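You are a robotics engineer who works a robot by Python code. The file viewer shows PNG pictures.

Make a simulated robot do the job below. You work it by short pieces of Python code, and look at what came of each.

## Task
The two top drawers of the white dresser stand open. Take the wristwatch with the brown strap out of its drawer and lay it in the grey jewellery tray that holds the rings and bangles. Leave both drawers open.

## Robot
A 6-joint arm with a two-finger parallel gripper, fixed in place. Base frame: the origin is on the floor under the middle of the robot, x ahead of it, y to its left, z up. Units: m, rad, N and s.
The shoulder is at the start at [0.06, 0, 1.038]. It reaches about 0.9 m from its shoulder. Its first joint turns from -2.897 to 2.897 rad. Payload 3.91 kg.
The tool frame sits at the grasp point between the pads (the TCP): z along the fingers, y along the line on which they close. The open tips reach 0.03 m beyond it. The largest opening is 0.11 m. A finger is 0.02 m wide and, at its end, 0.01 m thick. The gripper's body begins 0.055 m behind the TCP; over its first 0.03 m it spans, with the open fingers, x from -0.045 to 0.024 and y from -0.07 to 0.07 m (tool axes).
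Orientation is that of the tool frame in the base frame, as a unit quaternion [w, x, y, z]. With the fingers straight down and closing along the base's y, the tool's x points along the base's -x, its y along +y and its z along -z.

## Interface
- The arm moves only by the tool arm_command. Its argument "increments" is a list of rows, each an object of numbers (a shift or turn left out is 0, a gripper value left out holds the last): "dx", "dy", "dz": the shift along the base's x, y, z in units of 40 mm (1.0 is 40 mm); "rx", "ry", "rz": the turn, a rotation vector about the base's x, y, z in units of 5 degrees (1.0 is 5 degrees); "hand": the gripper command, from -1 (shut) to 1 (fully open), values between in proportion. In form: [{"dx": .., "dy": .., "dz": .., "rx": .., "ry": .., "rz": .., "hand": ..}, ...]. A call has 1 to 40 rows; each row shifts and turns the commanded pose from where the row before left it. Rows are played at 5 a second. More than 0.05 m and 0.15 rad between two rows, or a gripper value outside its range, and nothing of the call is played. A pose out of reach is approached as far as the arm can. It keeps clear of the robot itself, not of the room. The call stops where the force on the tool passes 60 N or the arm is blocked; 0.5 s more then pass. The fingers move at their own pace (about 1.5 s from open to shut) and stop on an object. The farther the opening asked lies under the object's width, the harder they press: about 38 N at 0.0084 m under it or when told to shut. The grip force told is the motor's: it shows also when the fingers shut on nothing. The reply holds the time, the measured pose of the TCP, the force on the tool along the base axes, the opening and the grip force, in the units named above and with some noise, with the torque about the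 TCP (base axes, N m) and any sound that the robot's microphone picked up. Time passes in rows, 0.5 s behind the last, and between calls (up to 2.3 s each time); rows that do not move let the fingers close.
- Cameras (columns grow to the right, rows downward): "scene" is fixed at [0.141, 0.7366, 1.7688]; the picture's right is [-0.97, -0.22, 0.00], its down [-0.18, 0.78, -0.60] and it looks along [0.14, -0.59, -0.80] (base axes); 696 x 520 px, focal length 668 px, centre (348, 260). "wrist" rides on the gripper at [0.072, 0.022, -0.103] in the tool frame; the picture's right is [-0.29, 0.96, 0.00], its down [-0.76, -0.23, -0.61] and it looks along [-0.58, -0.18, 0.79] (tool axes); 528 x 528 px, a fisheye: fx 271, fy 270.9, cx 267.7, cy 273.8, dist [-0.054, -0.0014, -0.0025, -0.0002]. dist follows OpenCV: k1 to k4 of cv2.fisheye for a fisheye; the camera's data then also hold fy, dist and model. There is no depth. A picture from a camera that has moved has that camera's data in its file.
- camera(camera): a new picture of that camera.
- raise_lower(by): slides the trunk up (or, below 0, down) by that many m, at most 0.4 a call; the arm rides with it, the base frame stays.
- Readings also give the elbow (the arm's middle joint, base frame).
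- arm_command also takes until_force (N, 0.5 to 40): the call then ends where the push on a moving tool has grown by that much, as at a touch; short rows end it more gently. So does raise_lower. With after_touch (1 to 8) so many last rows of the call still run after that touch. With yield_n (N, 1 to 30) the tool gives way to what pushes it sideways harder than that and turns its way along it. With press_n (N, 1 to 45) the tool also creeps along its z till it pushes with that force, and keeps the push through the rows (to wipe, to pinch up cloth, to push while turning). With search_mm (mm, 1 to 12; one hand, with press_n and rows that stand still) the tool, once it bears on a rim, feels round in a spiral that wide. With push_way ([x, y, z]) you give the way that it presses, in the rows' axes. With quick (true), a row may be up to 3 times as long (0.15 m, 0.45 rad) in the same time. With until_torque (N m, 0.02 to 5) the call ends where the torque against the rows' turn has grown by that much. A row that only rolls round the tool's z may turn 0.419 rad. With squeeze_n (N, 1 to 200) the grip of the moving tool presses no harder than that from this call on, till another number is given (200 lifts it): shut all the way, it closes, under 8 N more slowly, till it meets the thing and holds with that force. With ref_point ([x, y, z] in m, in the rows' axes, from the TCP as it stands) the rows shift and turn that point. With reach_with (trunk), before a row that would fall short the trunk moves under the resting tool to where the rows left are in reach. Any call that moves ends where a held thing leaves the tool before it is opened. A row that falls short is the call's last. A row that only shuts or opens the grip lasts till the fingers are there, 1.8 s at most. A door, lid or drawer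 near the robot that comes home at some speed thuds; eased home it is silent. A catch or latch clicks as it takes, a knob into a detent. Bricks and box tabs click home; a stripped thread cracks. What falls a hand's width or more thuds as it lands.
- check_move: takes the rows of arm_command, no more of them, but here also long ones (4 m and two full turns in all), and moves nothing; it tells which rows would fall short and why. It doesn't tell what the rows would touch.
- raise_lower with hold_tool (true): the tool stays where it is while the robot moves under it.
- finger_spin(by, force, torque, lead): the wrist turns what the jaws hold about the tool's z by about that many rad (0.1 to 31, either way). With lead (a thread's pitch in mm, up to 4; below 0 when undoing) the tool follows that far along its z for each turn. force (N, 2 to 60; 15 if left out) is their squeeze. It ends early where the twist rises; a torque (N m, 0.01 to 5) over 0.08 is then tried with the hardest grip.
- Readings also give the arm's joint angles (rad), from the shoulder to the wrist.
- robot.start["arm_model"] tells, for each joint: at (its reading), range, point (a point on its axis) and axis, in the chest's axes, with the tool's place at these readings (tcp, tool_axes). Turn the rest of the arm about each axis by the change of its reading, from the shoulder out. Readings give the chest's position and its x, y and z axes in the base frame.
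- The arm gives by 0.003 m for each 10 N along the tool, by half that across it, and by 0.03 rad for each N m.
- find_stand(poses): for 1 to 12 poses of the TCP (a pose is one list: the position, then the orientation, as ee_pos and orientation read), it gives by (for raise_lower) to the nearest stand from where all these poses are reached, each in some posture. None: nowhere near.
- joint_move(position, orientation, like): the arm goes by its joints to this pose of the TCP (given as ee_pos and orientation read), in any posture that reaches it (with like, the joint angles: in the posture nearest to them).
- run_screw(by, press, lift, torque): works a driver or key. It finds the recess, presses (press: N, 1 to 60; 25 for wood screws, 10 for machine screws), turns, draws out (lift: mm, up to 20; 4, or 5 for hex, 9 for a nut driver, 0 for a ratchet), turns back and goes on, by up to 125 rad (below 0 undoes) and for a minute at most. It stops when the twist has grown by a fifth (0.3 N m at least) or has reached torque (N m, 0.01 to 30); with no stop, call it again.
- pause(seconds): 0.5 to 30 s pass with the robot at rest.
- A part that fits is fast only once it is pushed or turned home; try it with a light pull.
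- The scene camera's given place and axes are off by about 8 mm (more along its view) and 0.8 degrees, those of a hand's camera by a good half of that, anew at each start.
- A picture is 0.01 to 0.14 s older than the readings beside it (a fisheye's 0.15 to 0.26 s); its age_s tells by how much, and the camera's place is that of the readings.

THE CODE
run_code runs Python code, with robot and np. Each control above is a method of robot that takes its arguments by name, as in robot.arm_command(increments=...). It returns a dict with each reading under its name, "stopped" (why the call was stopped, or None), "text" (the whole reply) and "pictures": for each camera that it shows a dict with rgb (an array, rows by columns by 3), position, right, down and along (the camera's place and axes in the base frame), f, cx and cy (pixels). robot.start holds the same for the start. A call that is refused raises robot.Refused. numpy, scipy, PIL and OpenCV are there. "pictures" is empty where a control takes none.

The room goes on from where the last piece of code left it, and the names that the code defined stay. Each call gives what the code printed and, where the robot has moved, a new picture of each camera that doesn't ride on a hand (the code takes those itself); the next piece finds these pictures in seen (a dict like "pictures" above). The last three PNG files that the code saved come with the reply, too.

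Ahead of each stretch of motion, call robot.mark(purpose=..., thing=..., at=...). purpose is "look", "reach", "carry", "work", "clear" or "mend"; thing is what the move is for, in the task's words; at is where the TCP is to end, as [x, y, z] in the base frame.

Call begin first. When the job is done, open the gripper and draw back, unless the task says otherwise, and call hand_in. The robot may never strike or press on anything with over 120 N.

Request:
begin()

```text
The code runs in /workdir/runs/start0.
t: 0.0
ee_pos: [0.3932, 0.0656, 1.2207]
orientation: [0.0, 0.0, 1.0, 0.0]
contact_force: [0.0, -0.5, -0.1]
ft_torque: [0.01, -0.02, 0.0]
gripper_width: 0.1099
finger_force: 0.1
joint angles: [-0.192, 0.087, 0.0, 1.33, 0.0, 1.724, 0.192]
elbow: [0.063, -0.0016, 1.4055]
trunk travel left (down, up): [-0.478, 0.112]
chest position: [0.0009, 0.001, 1.0398]
chest axes: [[1.0, 0.0004, -0.0002], [-0.0004, 1.0, -0.0006], [0.0002, 0.0006, 1.0]]
at 0 s; pictures: scene
```

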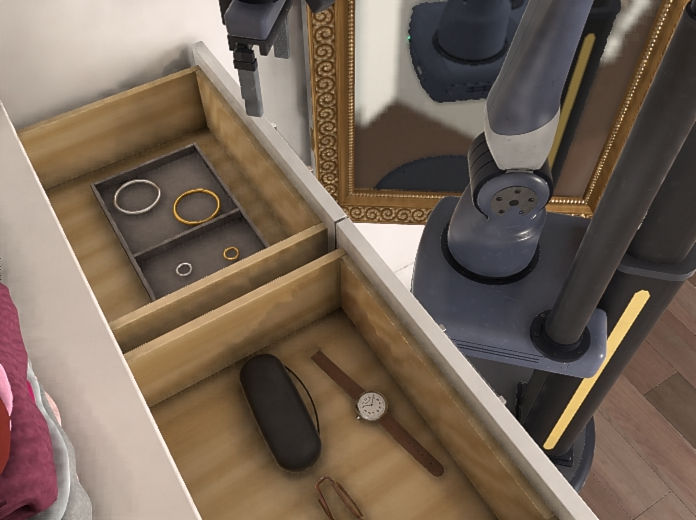

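```python
from PIL import Image
print({k:v for k,v in robot.start.items() if k not in ('pictures',)})
s=robot.camera(camera='scene'); w=robot.camera(camera='wrist')
S0=s['pictures']['scene']; W0=w['pictures']['wrist']
for P in (S0,W0): print({k:v for k,v in P.items() if k!='rgb'})
Image.fromarray(S0['rgb']).resize((1392,1040),Image.LANCZOS).save('s0.png')
Image.fromarray(W0['rgb']).resize((1056,1056),Image.LANCZOS).save('w0.png')
```

```text
{'stopped': None, 'text': 't: 0.0\nee_pos: [0.3932, 0.0656, 1.2207]\norientation: [0.0, 0.0, 1.0, 0.0]\ncontact_force: [0.0, -0.5, -0.1]\nft_torque: [0.01, -0.02, 0.0]\ngripper_width: 0.1099\nfinger_force: 0.1\njoint angles: [-0.192, 0.087, 0.0, 1.33, 0.0, 1.724, 0.192]\nelbow: [0.063, -0.0016, 1.4055]\ntrunk travel left (down, up): [-0.478, 0.112]\nchest position: [0.0009, 0.001, 1.0398]\nchest axes: [[1.0, 0.0004, -0.0002], [-0.0004, 1.0, -0.0006], [0.0002, 0.0006, 1.0]]', 't': 0.0, 'ee_pos': [0.3932, 0.0656, 1.2207], 'orientation': [0.0, 0.0, 1.0, 0.0], 'contact_force': [0.0, -0.5, -0.1], 'ft_torque': [0.01, -0.02, 0.0], 'gripper_width': 0.1099, 'finger_force': 0.1, 'joint angles': [-0.192, 0.087, 0.0, 1.33, 0.0, 1.724, 0.192], 'elbow': [0.063, -0.0016, 1.4055], 'trunk travel left (down, up)': [-0.478, 0.112], 'chest position': [0.0009, 0.001, 1.0398], 'chest axes': [[1.0, 0.0004, -0.0002], [-0.0004, 1.0, -0.0006], [0.0002, 0.0006, 1.0]], 'arm_model': {'at': [-0.19216, 0.08709, 0.0, 1.32924, 0.0, 1.72526, 0.19181], 'range': [[-2.86234, 2.86234], [-1.46608, 2.05949], [0.0, 0.0], [0.03491, 2.6529], [-2.86234, 2.86234], [-2.00713, 2.00713], [-3.00197, 3.00197]], 'point': [[0.0598, -0.0005, -0.1655], [0.0597, -0.0006, 0.0002], [0.0691, 0.0012, 0.109], [0.0614, -0.0004, 0.3654], [0.1702, 0.0207, 0.3523], [0.3918, 0.0638, 0.3876], [0.3919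, 0.0638, 0.3176]], 'axis': [[0.0002, 0.0006, -1.0], [-0.1909, 0.9816, 0.0005], [0.0, 0.0, 0.0], [-0.1909, 0.9816, 0.0005], [0.9699, 0.1886, 0.1542], [-0.1909, 0.9816, 0.0004], [0.0003, 0.0005, -1.0]], 'slides': [False, False, False, False, False, False, False], 'tcp': [0.3919, 0.0639, 0.1826], 'tool_axes': [[-1.0, -0.0003, -0.0003], [-0.0003, 1.0, 0.0005], [0.0003, 0.0005, -1.0]]}}
{'position': array([0.141 , 0.7366, 1.7688]), 'right': array([-0.9747, -0.2237,  0.    ]), 'down': array([-0.1783,  0.7768, -0.6039]), 'along': array([ 0.1351, -0.5886, -0.7971]), 'f': 668.3, 'cx': 348.0, 'cy': 260.0, 'age_s': 0.102}
{'position': array([0.3206, 0.0867, 1.3246]), 'right': array([ 0.2907,  0.9568, -0.0018]), 'down': array([ 0.7606, -0.23  ,  0.6071]), 'along': array([ 0.5804, -0.1779, -0.7946]), 'f': 271.0, 'cx': 267.7, 'cy': 273.8, 'fy': 270.9, 'dist': array([-0.054 , -0.0014, -0.0025, -0.0002]), 'model': 'fisheye', 'age_s': 0.168}
at 0 s; pictures: s0.png, w0.png
```

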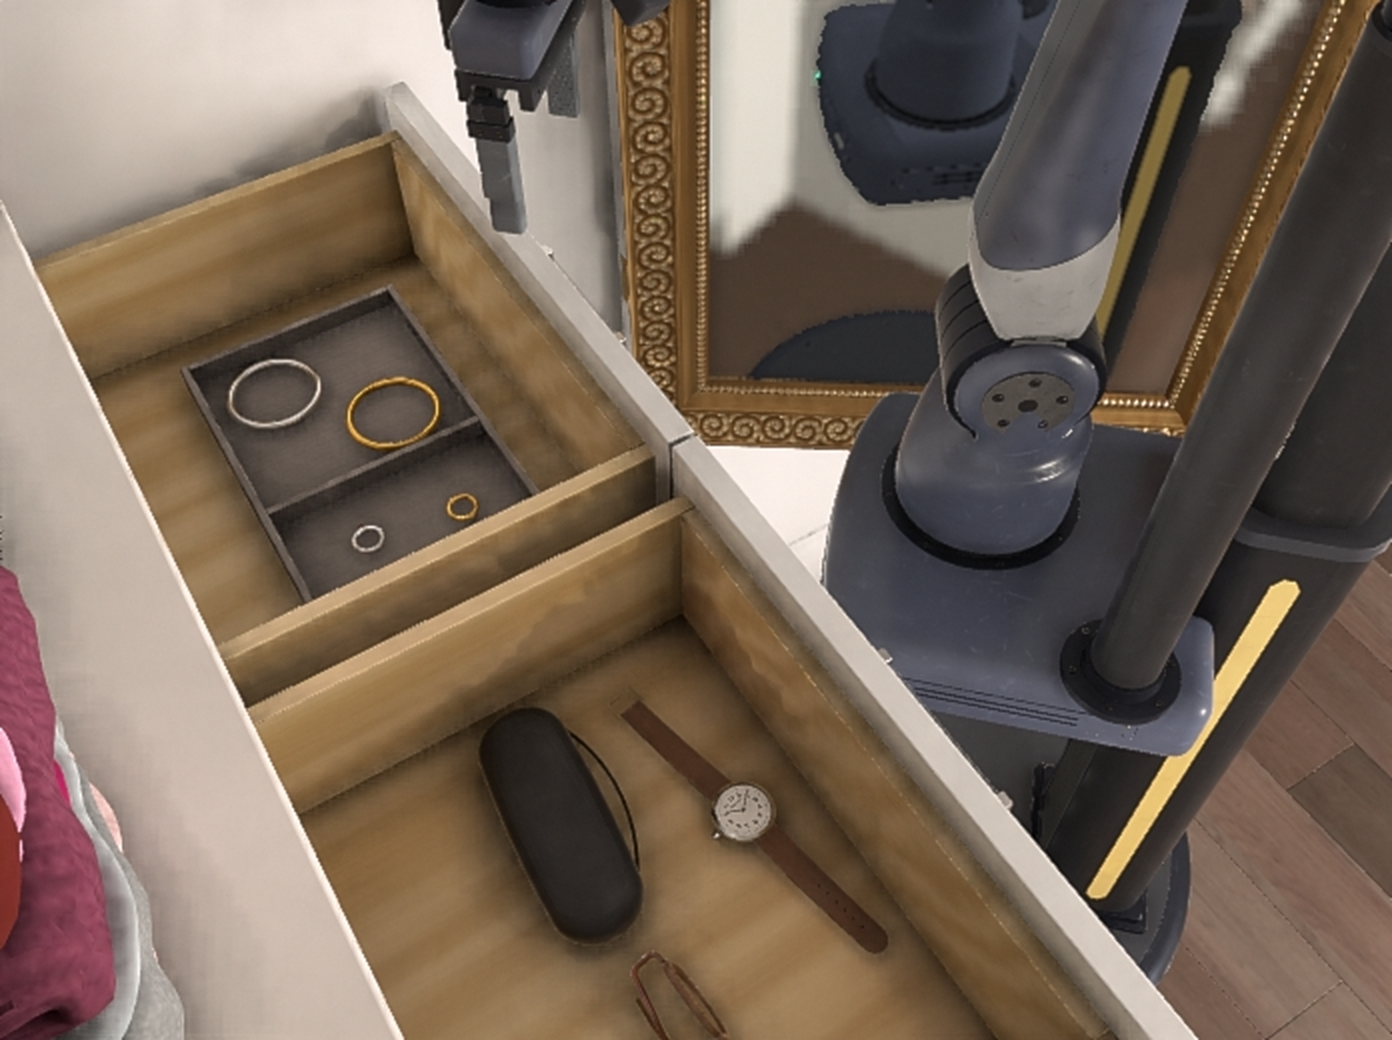

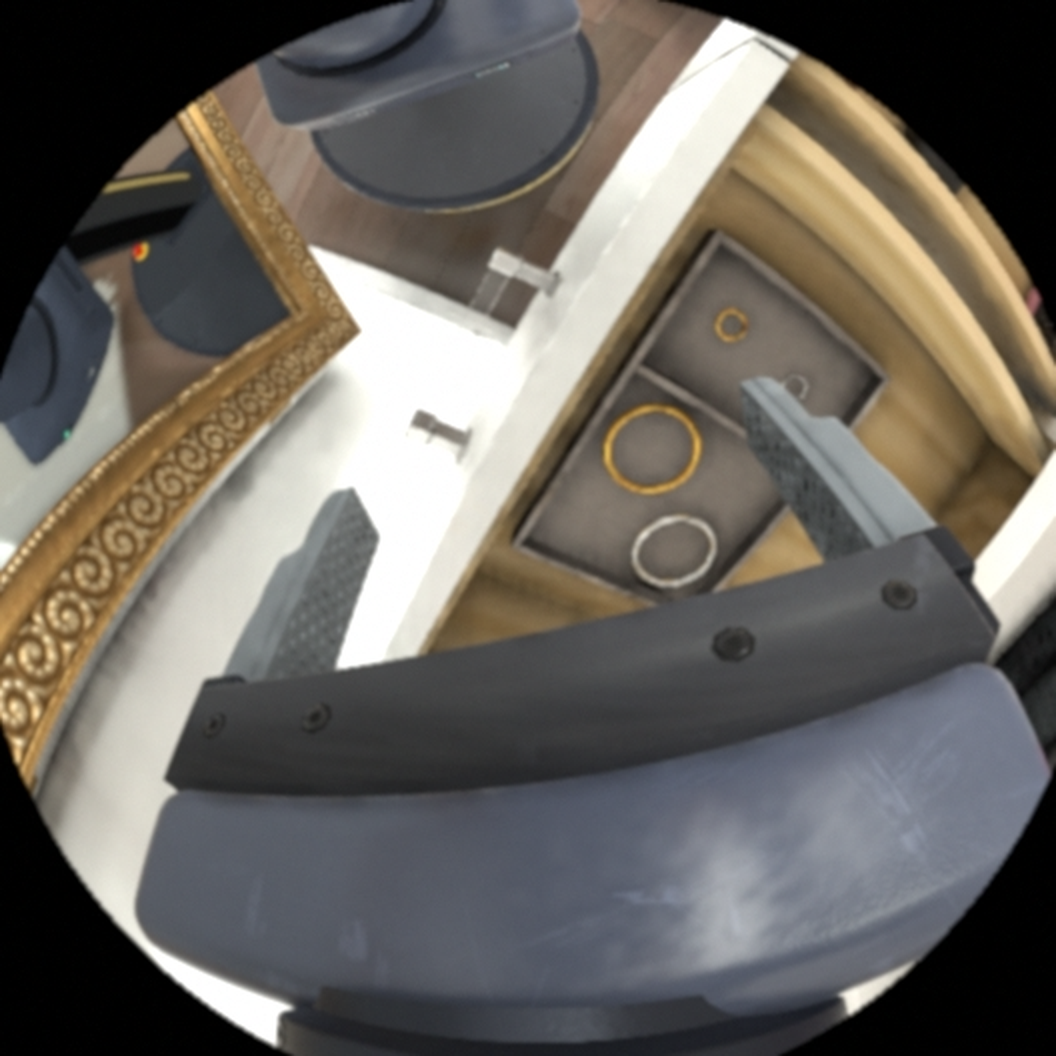

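```python
import cv2
def ray(P,u,v):
    if P.get('model')=='fisheye':
        K=np.array([[P['f'],0,P['cx']],[0,P['fy'],P['cy']],[0,0,1.]])
        xd=(u-P['cx'])/P['f']; yd=(v-P['cy'])/P['fy']; td=np.hypot(xd,yd); k=P['dist']; t=td
        for _ in range(30):
            t=td/(1+k[0]*t**2+k[1]*t**4+k[2]*t**6+k[3]*t**8)
        d=np.array([np.sin(t)*xd/td,np.sin(t)*yd/td,np.cos(t)])
    else:
        d=np.array([(u-P['cx'])/P['f'],(v-P['cy'])/P['f'],1.])
    d=d[0]*P['right']+d[1]*P['down']+d[2]*P['along']
    return np.array(P['position']),d/np.linalg.norm(d)
def proj(P,X):
    d=np.array(X)-P['position']; x,y,z=d@P['right'],d@P['down'],d@P['along']
    if P.get('model')=='fisheye':
        r=np.hypot(x,y); t=np.arctan2(r,z); k=P['dist']; td=t*(1+k[0]*t**2+k[1]*t**4+k[2]*t**6+k[3]*t**8)
        return np.array([P['cx']+P['f']*td*x/r,P['cy']+P['fy']*td*y/r])
    return np.array([P['cx']+P['f']*x/z,P['cy']+P['f']*y/z])
def tri(rays):
    A=np.zeros((3,3));b=np.zeros(3)
    for o,d in rays:
        M=np.eye(3)-np.outer(d,d);A+=M;b+=M@o
    X=np.linalg.solve(A,b)
    return X,[np.linalg.norm(np.cross(X-o,d)) for o,d in rays]
def onz(P,u,v,z):
    o,d=ray(P,u,v); return o+d*(z-o[2])/d[2]
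np.set_printoptions(precision=4,suppress=True)
h=lambda p:((p[0]+.5)/2-.5,(p[1]+.5)/2-.5)
pairs={'gb':((393,412),(652,449)),'sb':((275,393),(674,551)),'gr':((462,506),(731,325)),'sr':((367,538),(794,387)),'c1':((390,288),(516,543)),'div':((478,418),(638,367)),'drawer seam':((692,435),(757,38)),'seam2':((672,445),(790,62))}
for k,(a,b) in pairs.items(): print(k,*tri([ray(S0,*h(a)),ray(W0,*h(b))]))
def crop(P,box,name,sc=6):
    im=Image.fromarray(P['rgb']).crop(box); im.resize((im.width*sc,im.height*sc),Image.BICUBIC).save(name)
crop(S0,(280,320,480,500),'a.png',6);crop(S0,(70,120,300,320),'b.png',5);crop(W0,(240,90,460,320),'c.png',5)
```

```text
gb [0.5164 0.1149 0.9895] [np.float64(0.009838578034607099), np.float64(0.009838578034607052)]
sb [0.6165 0.1159 0.9852] [np.float64(0.009928638865990378), np.float64(0.009928638865990536)]
gr [0.4359 0.1879 0.9892] [np.float64(0.008280869658899037), np.float64(0.008280869658898857)]
sr [0.493  0.2308 0.9865] [np.float64(0.00953163686768396), np.float64(0.00953163686768393)]
c1 [ 0.5615 -0.0021  1.0004] [np.float64(0.010774059268169218), np.float64(0.010774059268169331)]
div [0.4453 0.1173 1.0062] [np.float64(0.008026794021183194), np.float64(0.008026794021183259)]
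drawer seam [0.2639 0.1932 1.1247] [np.float64(0.004664574604127016), np.float64(0.004664574604127113)]
seam2 [0.2749 0.2042 1.1241] [np.float64(0.004086066435161407), np.float64(0.004086066435161345)]
at 0 s; pictures: a.png, b.png, c.png
```

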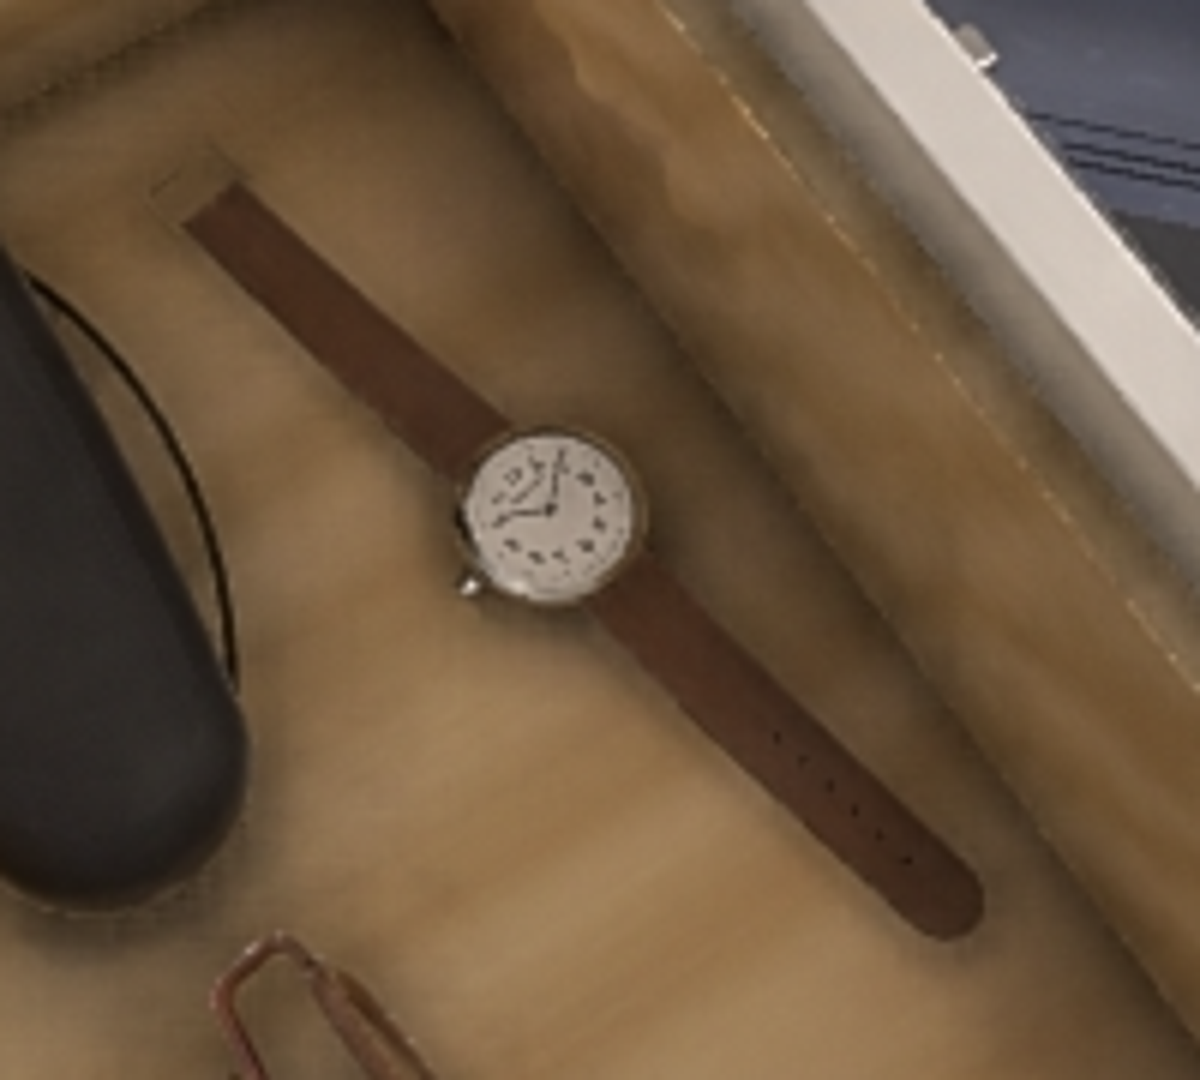

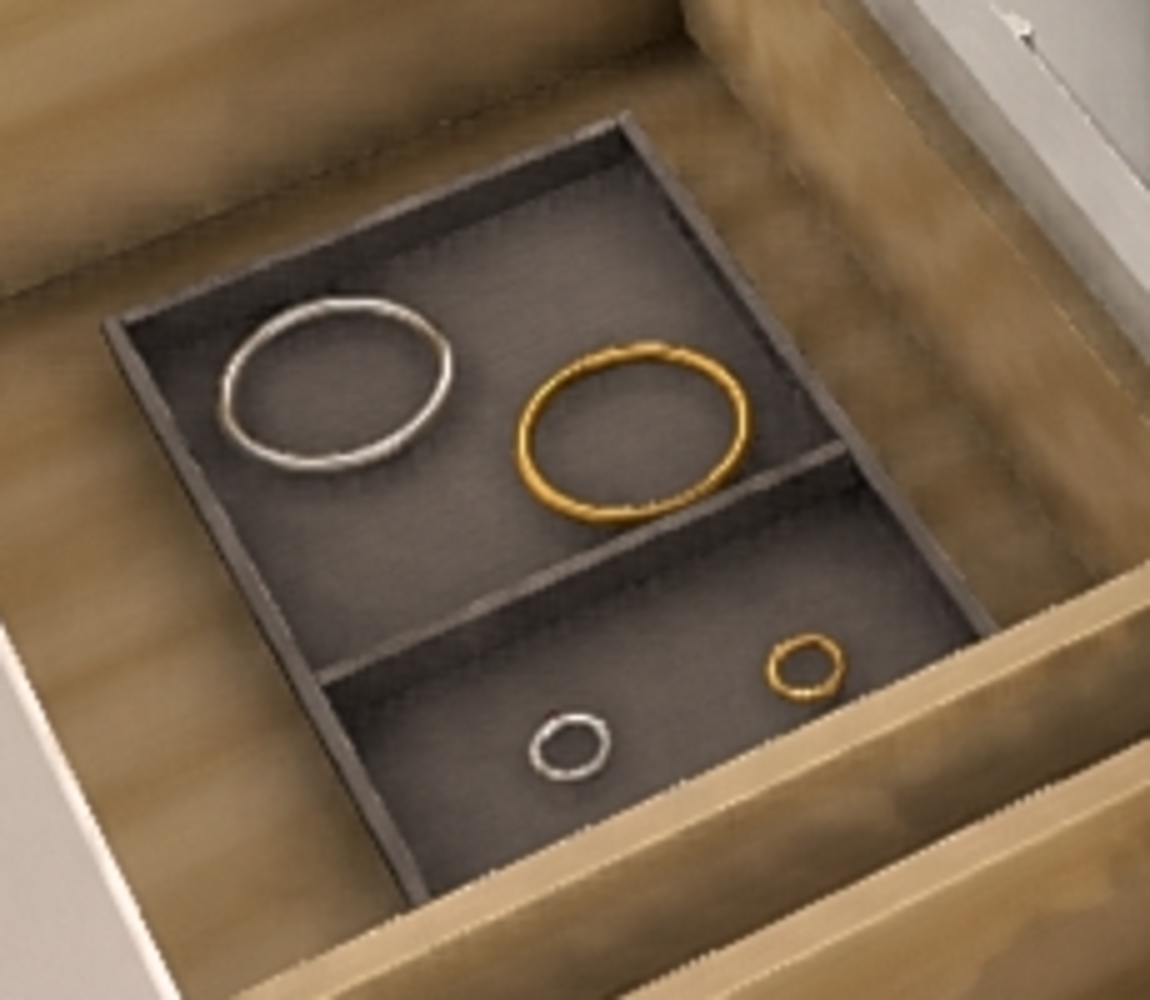

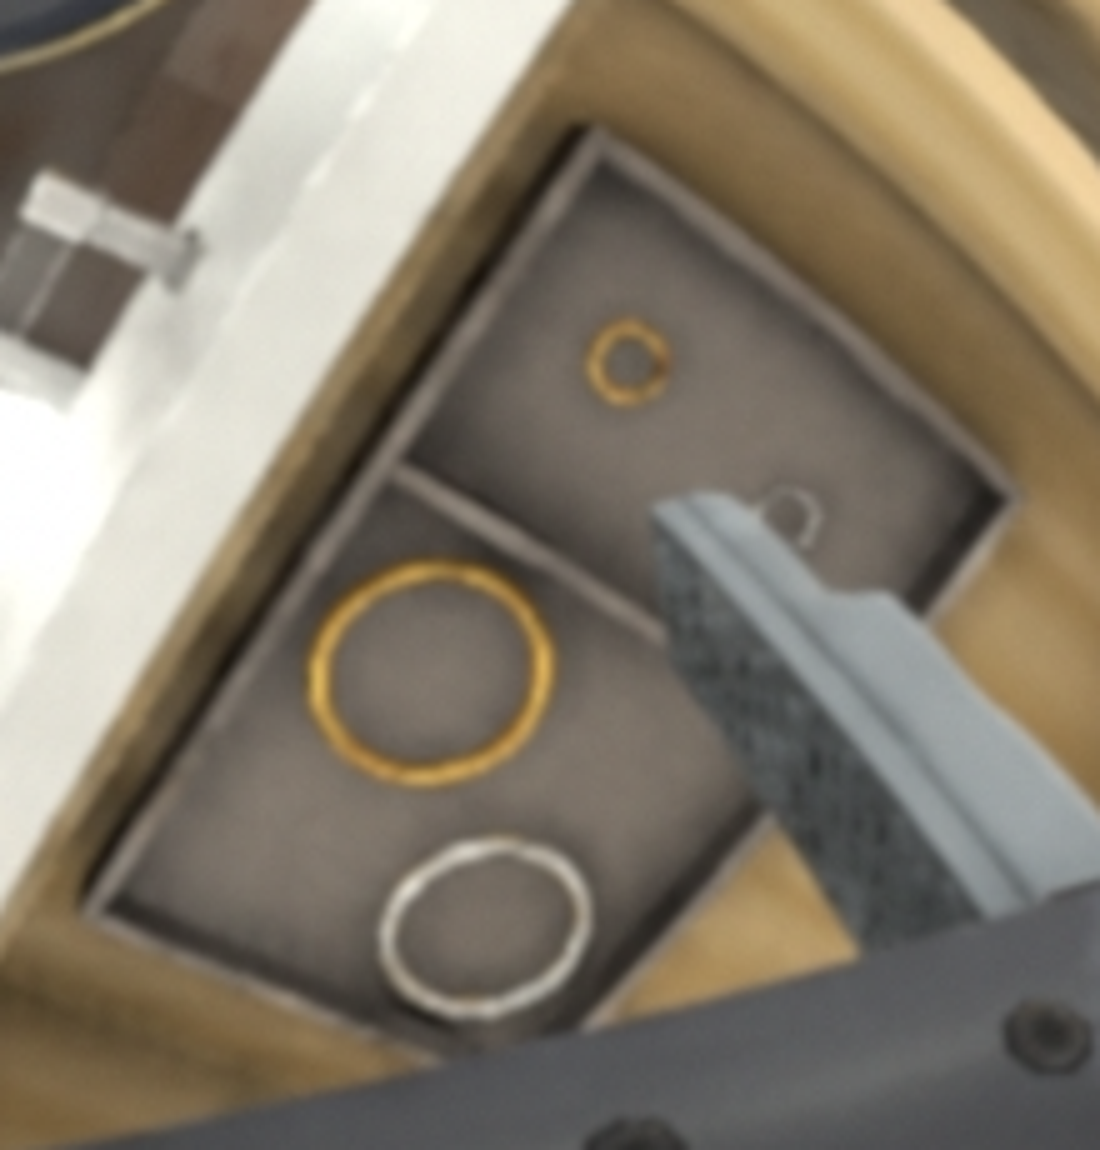

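```python
def projN(P,X):
    d=X-P['position']; x,y,z=d@P['right'],d@P['down'],d@P['along']
    if P.get('model')=='fisheye':
        r=np.hypot(x,y); t=np.arctan2(r,z); k=P['dist']; td=t*(1+k[0]*t**2+k[1]*t**4+k[2]*t**6+k[3]*t**8)
        return P['cx']+P['f']*td*x/r,P['cy']+P['fy']*td*y/r
    return P['cx']+P['f']*x/z,P['cy']+P['f']*y/z
def top(P,z,x0,x1,y0,y1,name,res=0.0007,grid=0.05):
    xs=np.arange(x0,x1,res); ys=np.arange(y1,y0,-res)
    X=np.stack(list(np.meshgrid(xs,ys))+[np.full((len(ys),len(xs)),z)],-1)
    u,v=projN(P,X)
    im=cv2.remap(P['rgb'],u.astype('f4'),v.astype('f4'),cv2.INTER_CUBIC).copy()
    if grid:
      ov=im.copy()
      for g in np.arange(np.ceil(x0/grid)*grid,x1,grid):
        c=int(round((g-x0)/res)); cv2.line(ov,(c,0),(c,len(ys)),(0,255,255),1); cv2.putText(im,'%.2f'%g,(c+2,12),0,0.4,(0,255,255)); cv2.putText(ov,'%.2f'%g,(c+2,12),0,0.4,(0,255,255))
      for g in np.arange(np.ceil(y0/grid)*grid,y1,grid):
        r=int(round((y1-g)/res)); cv2.line(ov,(0,r),(len(xs),r),(0,255,255),1); cv2.putText(im,'%.2f'%g,(2,r-2),0,0.4,(0,255,255)); cv2.putText(ov,'%.2f'%g,(2,r-2),0,0.4,(0,255,255))
      im=cv2.addWeighted(im,.7,ov,.3,0)
    Image.fromarray(im).save(name); return im
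top(S0,0.985,-0.1,0.8,-0.1,0.7,'a.png')
top(W0,0.985,-0.1,0.8,-0.1,0.7,'b.png')
p=np.array(s['ee_pos'])
for sy in (1,-1):
  for sx in (1,-1):
    for o in (0,0.01):
      X=p+[sx*0.01,sy*(0.055+o),-0.03]; print(sy,sx,o,proj(S0,X),proj(W0,X))
crop(S0,(200,0,340,130),'c.png',8)
```

```text
Traceback (most recent call last):
  File "code3", line 22, in <module>
    p=np.array(s['ee_pos'])
               ~^^^^^^^^^^
KeyError: 'ee_pos'
at 0 s; pictures: a.png, b.png
```

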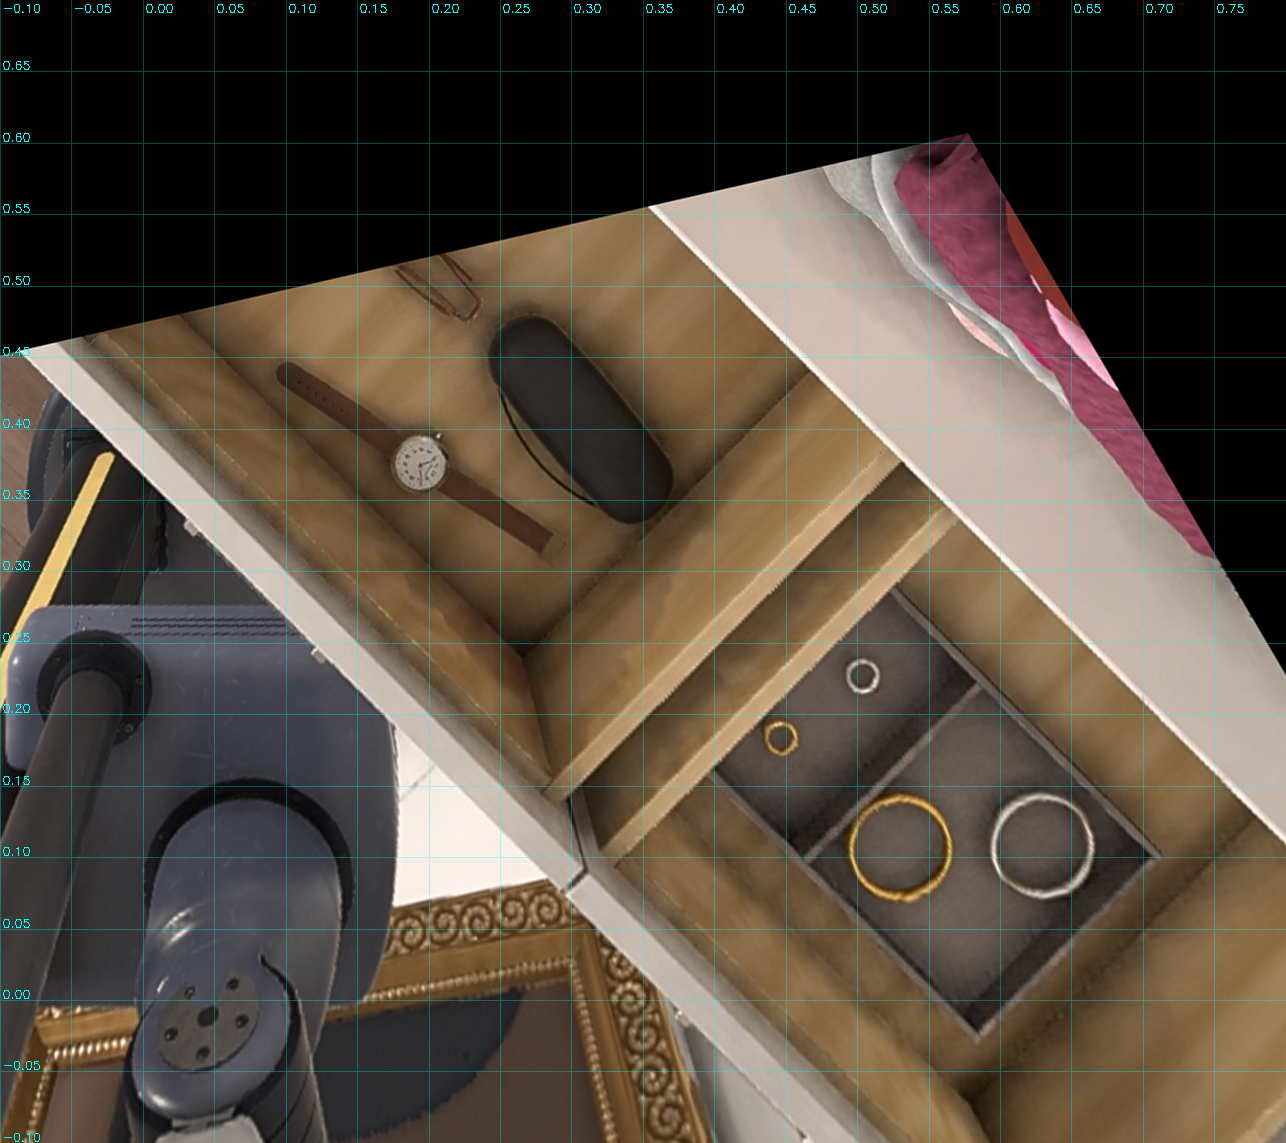

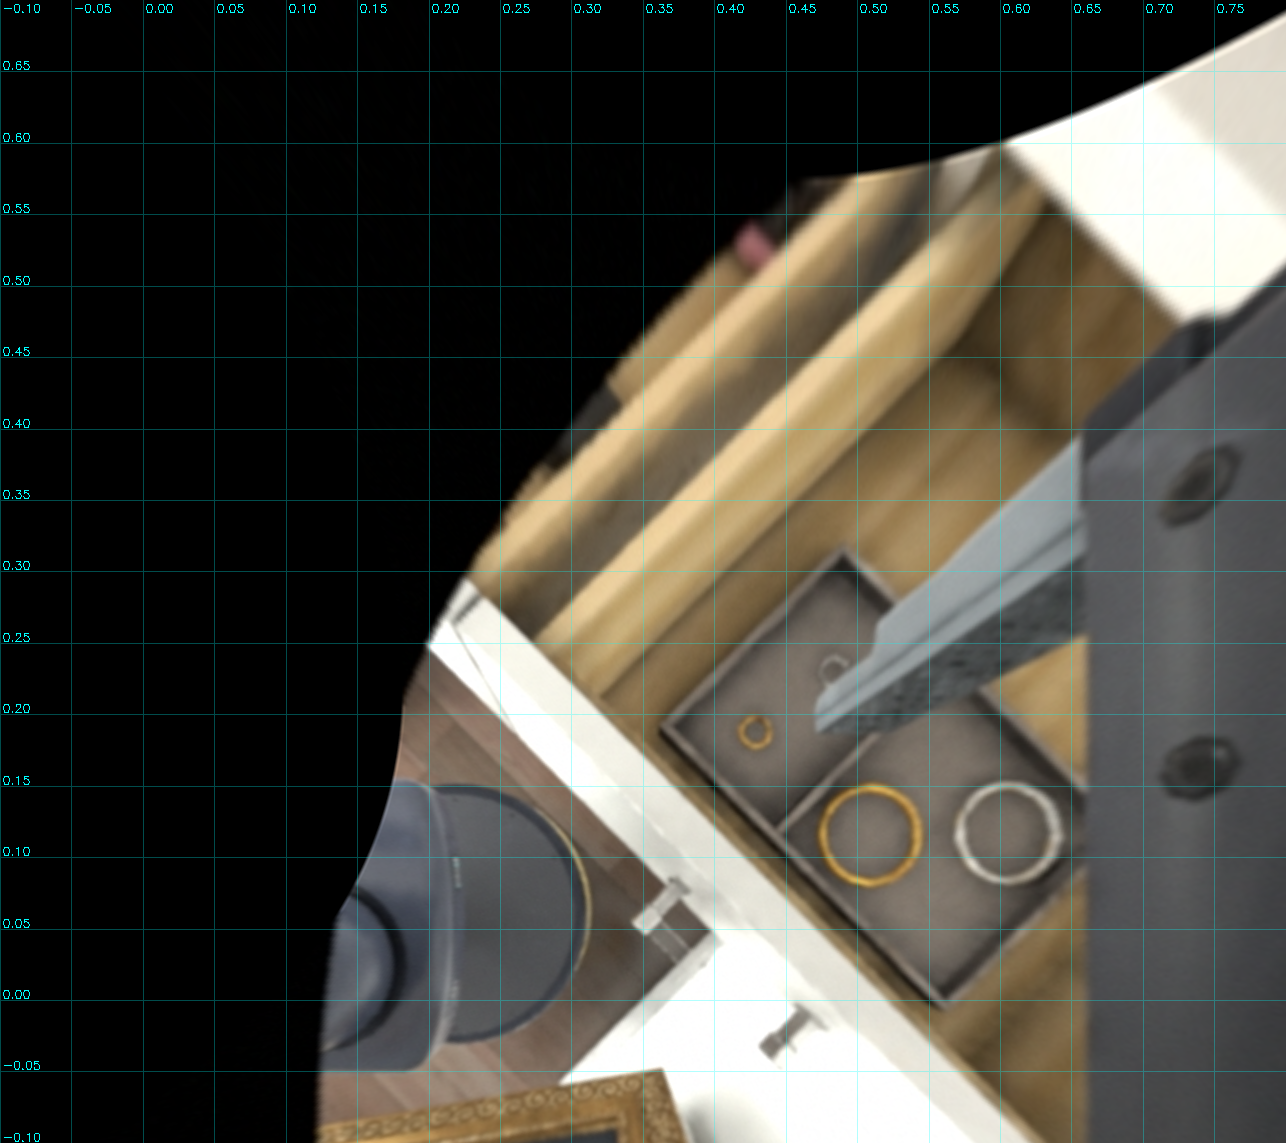

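```python
p=np.array(robot.start['ee_pos'])
def overlay(P,box,name,pts,sc=6):
    im=Image.fromarray(P['rgb']).crop(box); im=np.array(im.resize((im.width*sc,im.height*sc),Image.BICUBIC))
    for X in pts:
        u=(proj(P,X)-box[:2]+.5)*sc-.5; cv2.circle(im,(int(round(u[0])),int(round(u[1]))),3,(255,0,0),-1)
    Image.fromarray(im).save(name)
pts=[p+[sx*0.01,sy*(0.055+o),-0.03] for sy in (1,-1) for sx in (1,-1) for o in (0,.01)]
overlay(S0,(200,0,340,130),'a.png',pts,8)
overlay(W0,(100,160,500,360),'b.png',pts,3)
crop(S0,(400,100,696,420),'c.png',4)
print(s['text'])
```

```text
taken
at 0 s; pictures: a.png, b.png, c.png
```

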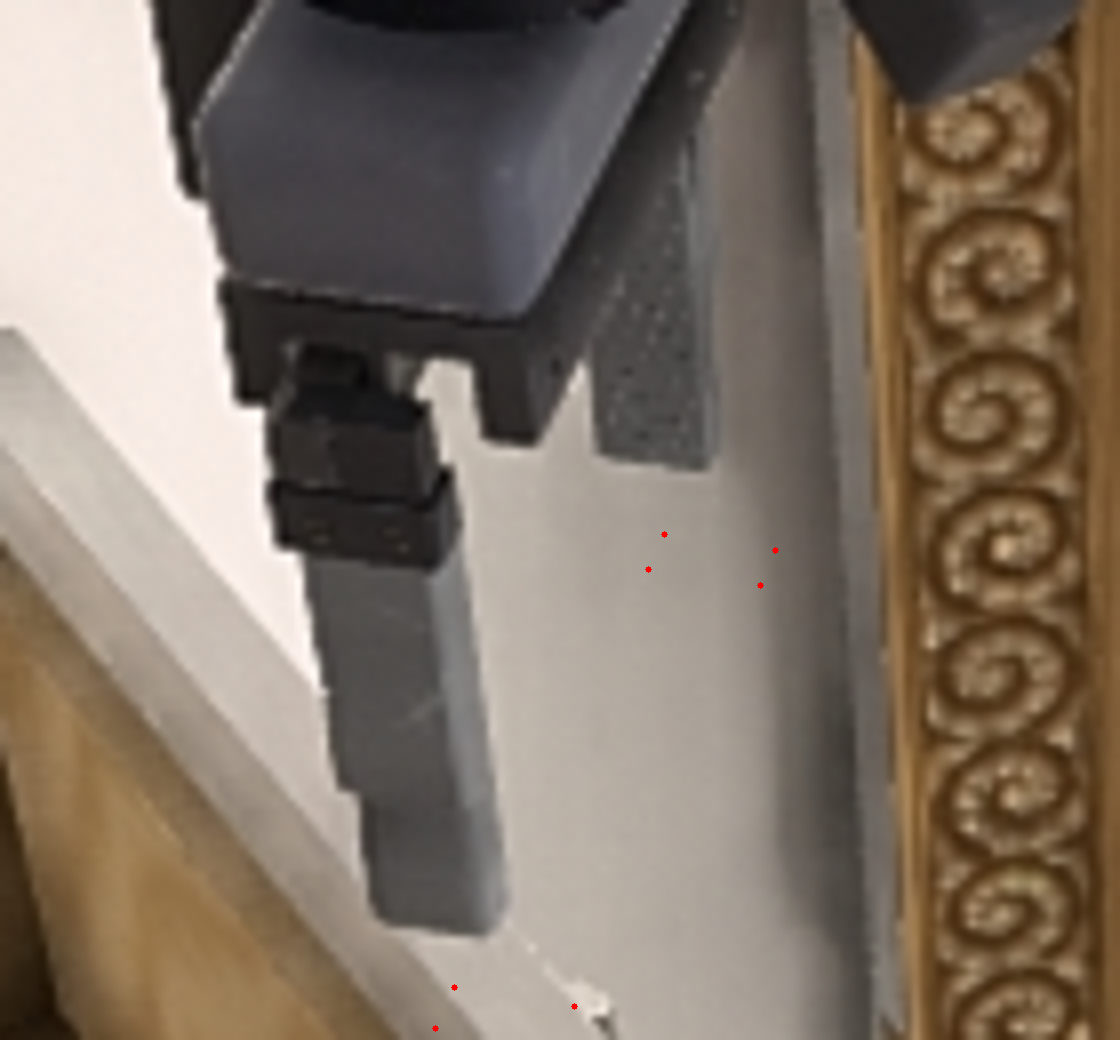

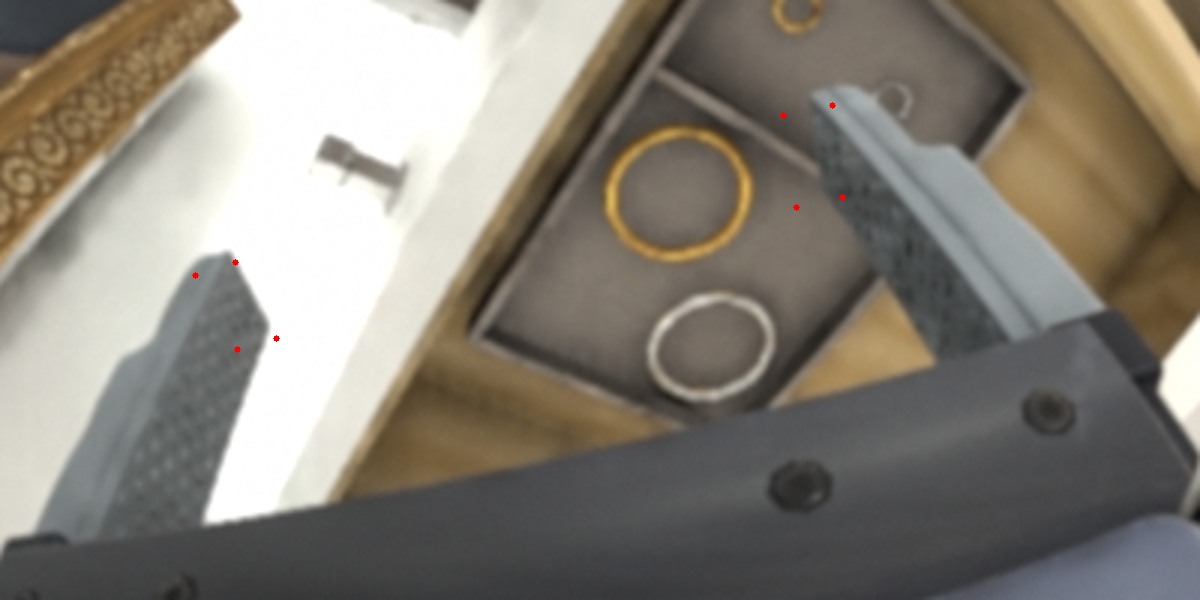

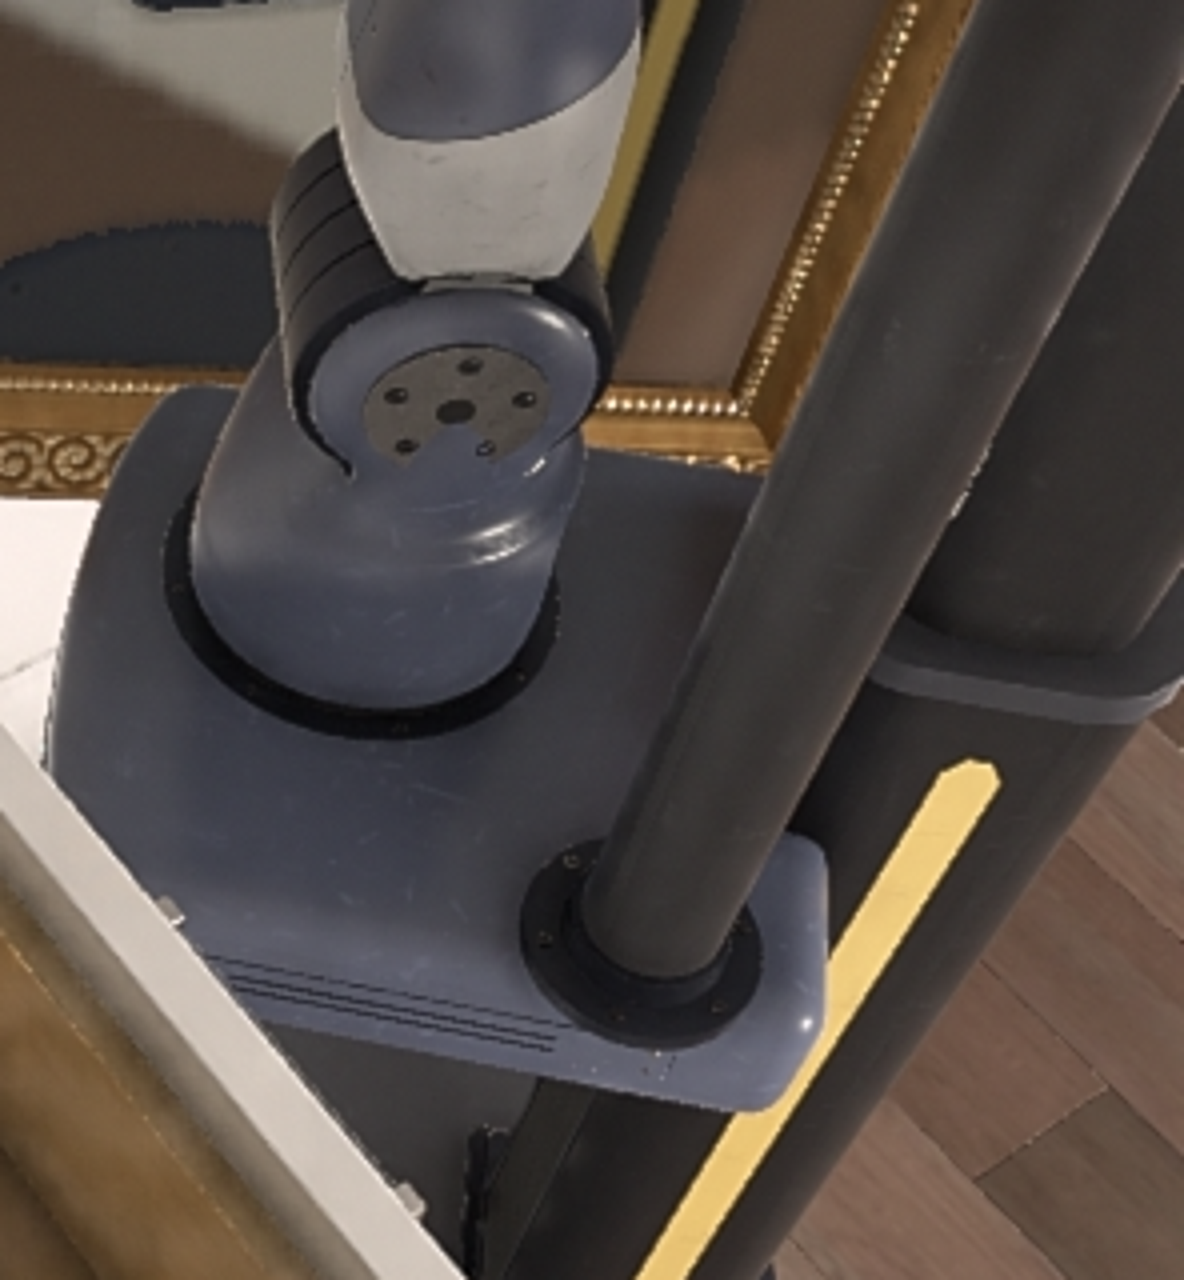

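```python
from scipy.spatial.transform import Rotation as Ro
from scipy.optimize import least_squares
def cr(p,o,sc): return ((p[0]+.5)/sc-.5+o[0],(p[1]+.5)/sc-.5+o[1])
def adj(P,c):
    R=np.stack([P['right'],P['down'],P['along']],1); Q=dict(P)
    Q['position']=P['position']+R@c[3:6]; R2=R@Ro.from_rotvec(c[:3]).as_matrix()
    Q['right'],Q['down'],Q['along']=R2.T; return Q
def Rq(q): return Ro.from_quat([q[1],q[2],q[3],q[0]]).as_matrix()
pics={'S0':S0,'W0':W0}
poses={'S0':(p,Rq(robot.start['orientation'])),'W0':(p,Rq(robot.start['orientation']))}
obs=[]  # name,pic,uv,sigma
for k,(a,b) in {'gb':((634,431),(431,673)),'sb':((337,384),(486,928)),'gr':((806,667),(628,362)),'sr':((570,746),(785,523)),'c1':((622,119),(93,910)),'div':((848,444),(393,468))}.items():
    obs+= [(k,'S0',cr(a,(70,120),5),.6),(k,'W0',cr(b,(240,90),5),.8)]
obs+=[('seam','S0',h((692,435)),1),('seam','W0',h((757,38)),1.5),('seam2','S0',h((672,445)),1),('seam2','W0',h((790,62)),1.5)]
tobs=[((-.01,-.055,.03),'S0',cr((598,455),(200,0),8),.8),((.01,-.055,.03),'S0',cr((708,470),(200,0),8),.8),
((-.01,.063,.03),'S0',cr((375,918),(200,0),8),1.2),((.01,.063,.03),'S0',cr((490,937),(200,0),8),1.2),
((.01,-.055,.03),'W0',cr((229,251),(100,160),3),1),((-.01,-.055,.03),'W0',cr((269,326),(100,160),3),1),
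((.01,.055,.03),'W0',cr((811,95),(100,160),3),1),((-.01,.055,.03),'W0',cr((822,186),(100,160),3),1)]
samez=[['gb','sb'],['gr','sr'],['seam','seam2']]
def BA(verbose=True):
    global cS,cW,PT
    names=sorted({o[0] for o in obs if sum(q[0]==o[0] for q in obs)>1})
    x0=np.r_[np.zeros(12),np.concatenate([tri([ray(pics[o[1]],*o[2]) for o in obs if o[0]==n])[0] for n in names])]
    def res(x,vb=False):
        C={k:adj(P,x[:6] if k[0]=='S' else x[6:12]) for k,P in pics.items()}
        pt={n:x[12+3*i:15+3*i] for i,n in enumerate(names)}
        r=[x[:3]/0.012,x[3:6]/[.008,.008,.014],x[6:9]/0.007,x[9:12]/[.004,.004,.007]]
        for n,k,uv,sg in obs:
            if n in pt:
                e=proj(C[k],pt[n])-uv; r.append(e/sg)
                if vb and np.abs(e).max()>1.5*sg: print('  res',n,k,e)
        for X,k,uv,sg in tobs:
            e=proj(C[k],poses[k][0]+poses[k][1]@X)-uv; r.append(e/sg)
            if vb and np.abs(e).max()>1.5*sg: print('  res',X,k,e)
        for g in samez:
            g=[n for n in g if n in pt]
            if len(g)>1: z=np.array([pt[n][2] for n in g]); r.append((z-z.mean())/0.0007)
        return np.concatenate(r)
    so=least_squares(res,x0,loss='soft_l1',f_scale=2,x_scale=0.01); x=so.x; res(x,verbose)
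    cS,cW=x[:6],x[6:12]; PT={n:x[12+3*i:15+3*i] for i,n in enumerate(names)}
    sd=np.sqrt(np.diag(np.linalg.inv(so.jac.T@so.jac)))
    if verbose:
        print('cost',so.cost,cS,cW)
        for i,n in enumerate(names): print(n,PT[n],sd[12+3*i:15+3*i])
BA()
S=adj(S0,cS);W=adj(W0,cW)
R0=poses['S0'][1]
def tooltri(a,b): 
    X,e=tri([ray(S,*a),ray(W,*b)]); return R0.T@(X-p),e
print('rail +y corner',tooltri(cr((535,445),(200,0),8),h((925,535))))
def toolplane(P,uv,ax,val,pose=None):
    pp,RR=pose or (p,R0)
    o,d=ray(P,*uv); o=RR.T@(o-pp); d=RR.T@d; return o+d*(val-o[ax])/d[ax]
for uv in [(925,535),(205,683),(997,632),(167,778),(985,668),(1048,770),(137,905),(175,797)]:
    print(uv,toolplane(W,h(uv),0,0.024),toolplane(W,h(uv),0,0.022))
for uv in [(535,445),(525,320),(490,170)]: print(uv,toolplane(S,cr(uv,(200,0),8),0,0.024))
```

```text
res (-0.01, 0.055, 0.03) W0 [-0.0731  1.654 ]
cost 7.847325091956998 [-0.0122  0.001   0.0038  0.0049  0.0021  0.0192] [ 0.0004 -0.0004 -0.0016 -0.0018  0.0018  0.0095]
c1 [ 0.564  -0.0053  0.9826] [0.0039 0.003  0.0056]
div [0.4476 0.1134 0.9836] [0.0021 0.0016 0.0045]
gb [0.5186 0.1123 0.9701] [0.0029 0.0018 0.0048]
gr [0.4376 0.1867 0.9687] [0.0021 0.002  0.0045]
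sb [0.6165 0.1141 0.9701] [0.0042 0.0021 0.0049]
seam [0.2619 0.1947 1.1052] [0.0018 0.0017 0.0026]
seam2 [0.2732 0.2061 1.1052] [0.0017 0.0018 0.0026]
sr [0.4951 0.2292 0.9688] [0.0028 0.0024 0.0045]
rail +y corner (array([ 0.0223,  0.0541, -0.0551]), [np.float64(0.00099532069754125), np.float64(0.0009953206975412562)])
(925, 535) [ 0.024   0.0534 -0.0555] [ 0.022   0.0552 -0.0535]
(205, 683) [ 0.024  -0.0507 -0.0543] [ 0.022  -0.0539 -0.0522]
(997, 632) [ 0.024   0.054  -0.0725] [ 0.022   0.0557 -0.0714]
(167, 778) [ 0.024  -0.0504 -0.0729] [ 0.022  -0.0536 -0.0717]
(985, 668) [ 0.024   0.0499 -0.0759] [ 0.022   0.0514 -0.0749]
(1048, 770) [ 0.024   0.0518 -0.0898] [ 0.022   0.0534 -0.0895]
(137, 905) [ 0.024  -0.0486 -0.0946] [ 0.022  -0.0517 -0.0945]
(175, 797) [ 0.024  -0.0466 -0.076 ] [ 0.022  -0.0497 -0.0749]
(535, 445) [ 0.024   0.0604 -0.0608]
(525, 320) [ 0.024   0.0585 -0.0801]
(490, 170) [ 0.024   0.065  -0.1079]
at 0 s; pictures: none, as the robot has not moved
```

```python
zf=0.963
A=lambda q:cr(q,(280,320),6)
wc=onz(S,*A((550,512)),zf+0.01); tip=onz(S,*A((972,928)),zf+.003); be=onz(S,*A((210,203)),zf+.003); bk=onz(S,*A((178,170)),zf+.003)
print('watch',wc,tip,be,bk,np.linalg.norm(tip-wc),np.linalg.norm(be-wc),np.linalg.norm(bk-wc),np.degrees(np.arctan2(*(be-tip)[[1,0]])))
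print('dia',np.linalg.norm(onz(S,*A((455,515)),zf+.008)-onz(S,*A((650,515)),zf+.008)),'crown',onz(S,*A((463,592)),zf+.005)-wc,'strapw',np.linalg.norm(onz(S,*A((183,224)),zf)-onz(S,*A((236,181)),zf)))
f1=onz(S,*A((430,0)),zf);f2=onz(S,*A((1200,1035)),zf)
u=(f1-f2);u/=np.linalg.norm(u);n=np.array([-u[1],u[0],0]);print('floor edge',f1,f2,np.degrees(np.arctan2(u[1],u[0])),(wc-f1)@n)
for z in (1.06,1.07,1.08,1.09):
    a=onz(S,*A((660,0)),z);b=onz(S,*A((1200,690)),z);print('walltop',z,(wc-a)@n,(wc-b)@n)
for z in (1.1,1.105,1.11):
    print('panel',z,[(wc-onz(S,*A(q),z))@n for q in ((803,0),(1200,510),(922,0),(1200,322))])
# sides
for z in (1.07,1.08): print('side',[(onz(S,*h(q),z)-wc)@u for q in ((685,512),(262,722),(645,447),(225,650))])
print('side floor',[(onz(S,*h(q),zf)-wc)@u for q in ((683,613),(305,812))])
for z in (1.11,1.13,1.15): print('dresser edge',z,[(onz(S,*h(q),z)-wc)@n for q in ((400,1036),(5,210))],[(onz(W,*h(q),z)-wc)@n for q in ((1050,460),(978,560))])
B=lambda q:cr(q,(70,120),5); Cc=lambda q:cr(q,(240,90),5)
for z in (0.983,0.988):
  T=[onz(S,*B((625,113)),z),onz(S,*B((103,322)),z),onz(W,*Cc((1022,495)),z),onz(W,*Cc((592,125)),z),onz(W,*Cc((83,912)),z)]
  print(z,T,[np.linalg.norm(T[i]-T[i+1]) for i in range(4)])
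top(S,zf,0.0,0.75,-0.05,0.6,'a.png',0.0006)
```

```text
watch [0.1884 0.3779 0.973 ] [0.0902 0.4426 0.966 ] [0.2768 0.3196 0.966 ] [0.2858 0.3131 0.966 ] 0.11783604196091983 0.10611820897867574 0.11715562017379855 -33.39746565384392
dia 0.040685530730479036 crown [ 0.0143  0.0191 -0.005 ] strapw 0.015688883898817098
floor edge [0.2411 0.2561 0.963 ] [0.0438 0.4526 0.963 ] -44.88237854243463 0.04914165424411257
walltop 1.06 0.05620440329949005 0.0560813439195703
walltop 1.07 0.05233986140303023 0.0522185798333559
walltop 1.08 0.04847531950657045 0.04835581574714145
walltop 1.09 0.04461077761011065 0.04449305166092705
panel 1.1 [np.float64(0.0636320479821508), np.float64(0.06137382970535778), np.float64(0.08267469094353362), np.float64(0.0843440943912091)]
panel 1.105 [np.float64(0.06152432518148933), np.float64(0.05928341931533784), np.float64(0.08042097957390332), np.float64(0.08207758470251911)]
panel 1.11 [np.float64(0.059416602380827695), np.float64(0.057193008925317826), np.float64(0.07816726820427282), np.float64(0.07981107501382907)]
side [np.float64(0.1546675413052973), np.float64(0.15746705553792054), np.float64(0.2143551341092219), np.float64(0.21447325580942203)]
side [np.float64(0.14828217276882913), np.float64(0.1510406502215172), np.float64(0.2070948328497077), np.float64(0.2072112230587226)]
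side floor [np.float64(0.14911834224906648), np.float64(0.1512655407025997)]
dresser edge 1.11 [np.float64(0.23397480201159615), np.float64(0.22983294806493304)] [np.float64(0.23513591395036748), np.float64(0.23587563978047002)]
dresser edge 1.13 [np.float64(0.2332685688735239), np.float64(0.22925570519019234)] [np.float64(0.20185038943884615), np.float64(0.20251903060730653)]
dresser edge 1.15 [np.float64(0.2325623357354517), np.float64(0.22867846231545153)] [np.float64(0.16856486492732448), np.float64(0.16916242143414273)]
0.983 [array([ 0.564 , -0.0079,  0.983 ]), array([0.6904, 0.1161, 0.983 ]), array([0.4927, 0.3112, 0.983 ]), array([0.3671, 0.186 , 0.983 ]), array([ 0.5631, -0.0083,  0.983 ])] [np.float64(0.17703665431687193), np.float64(0.2777232956843908), np.float64(0.17736092033120732), np.float64(0.27595627924601823)]
0.988 [array([ 0.5613, -0.0031,  0.988 ]), array([0.6868, 0.1201, 0.988 ]), array([0.4902, 0.3078, 0.988 ]), array([0.3665, 0.1845, 0.988 ]), array([ 0.5595, -0.0069,  0.988 ])] [np.float64(0.17588586460230207), np.float64(0.2717892588818557), np.float64(0.17471473217721945), np.float64(0.27183906878164005)]
at 0 s; pictures: a.png
```

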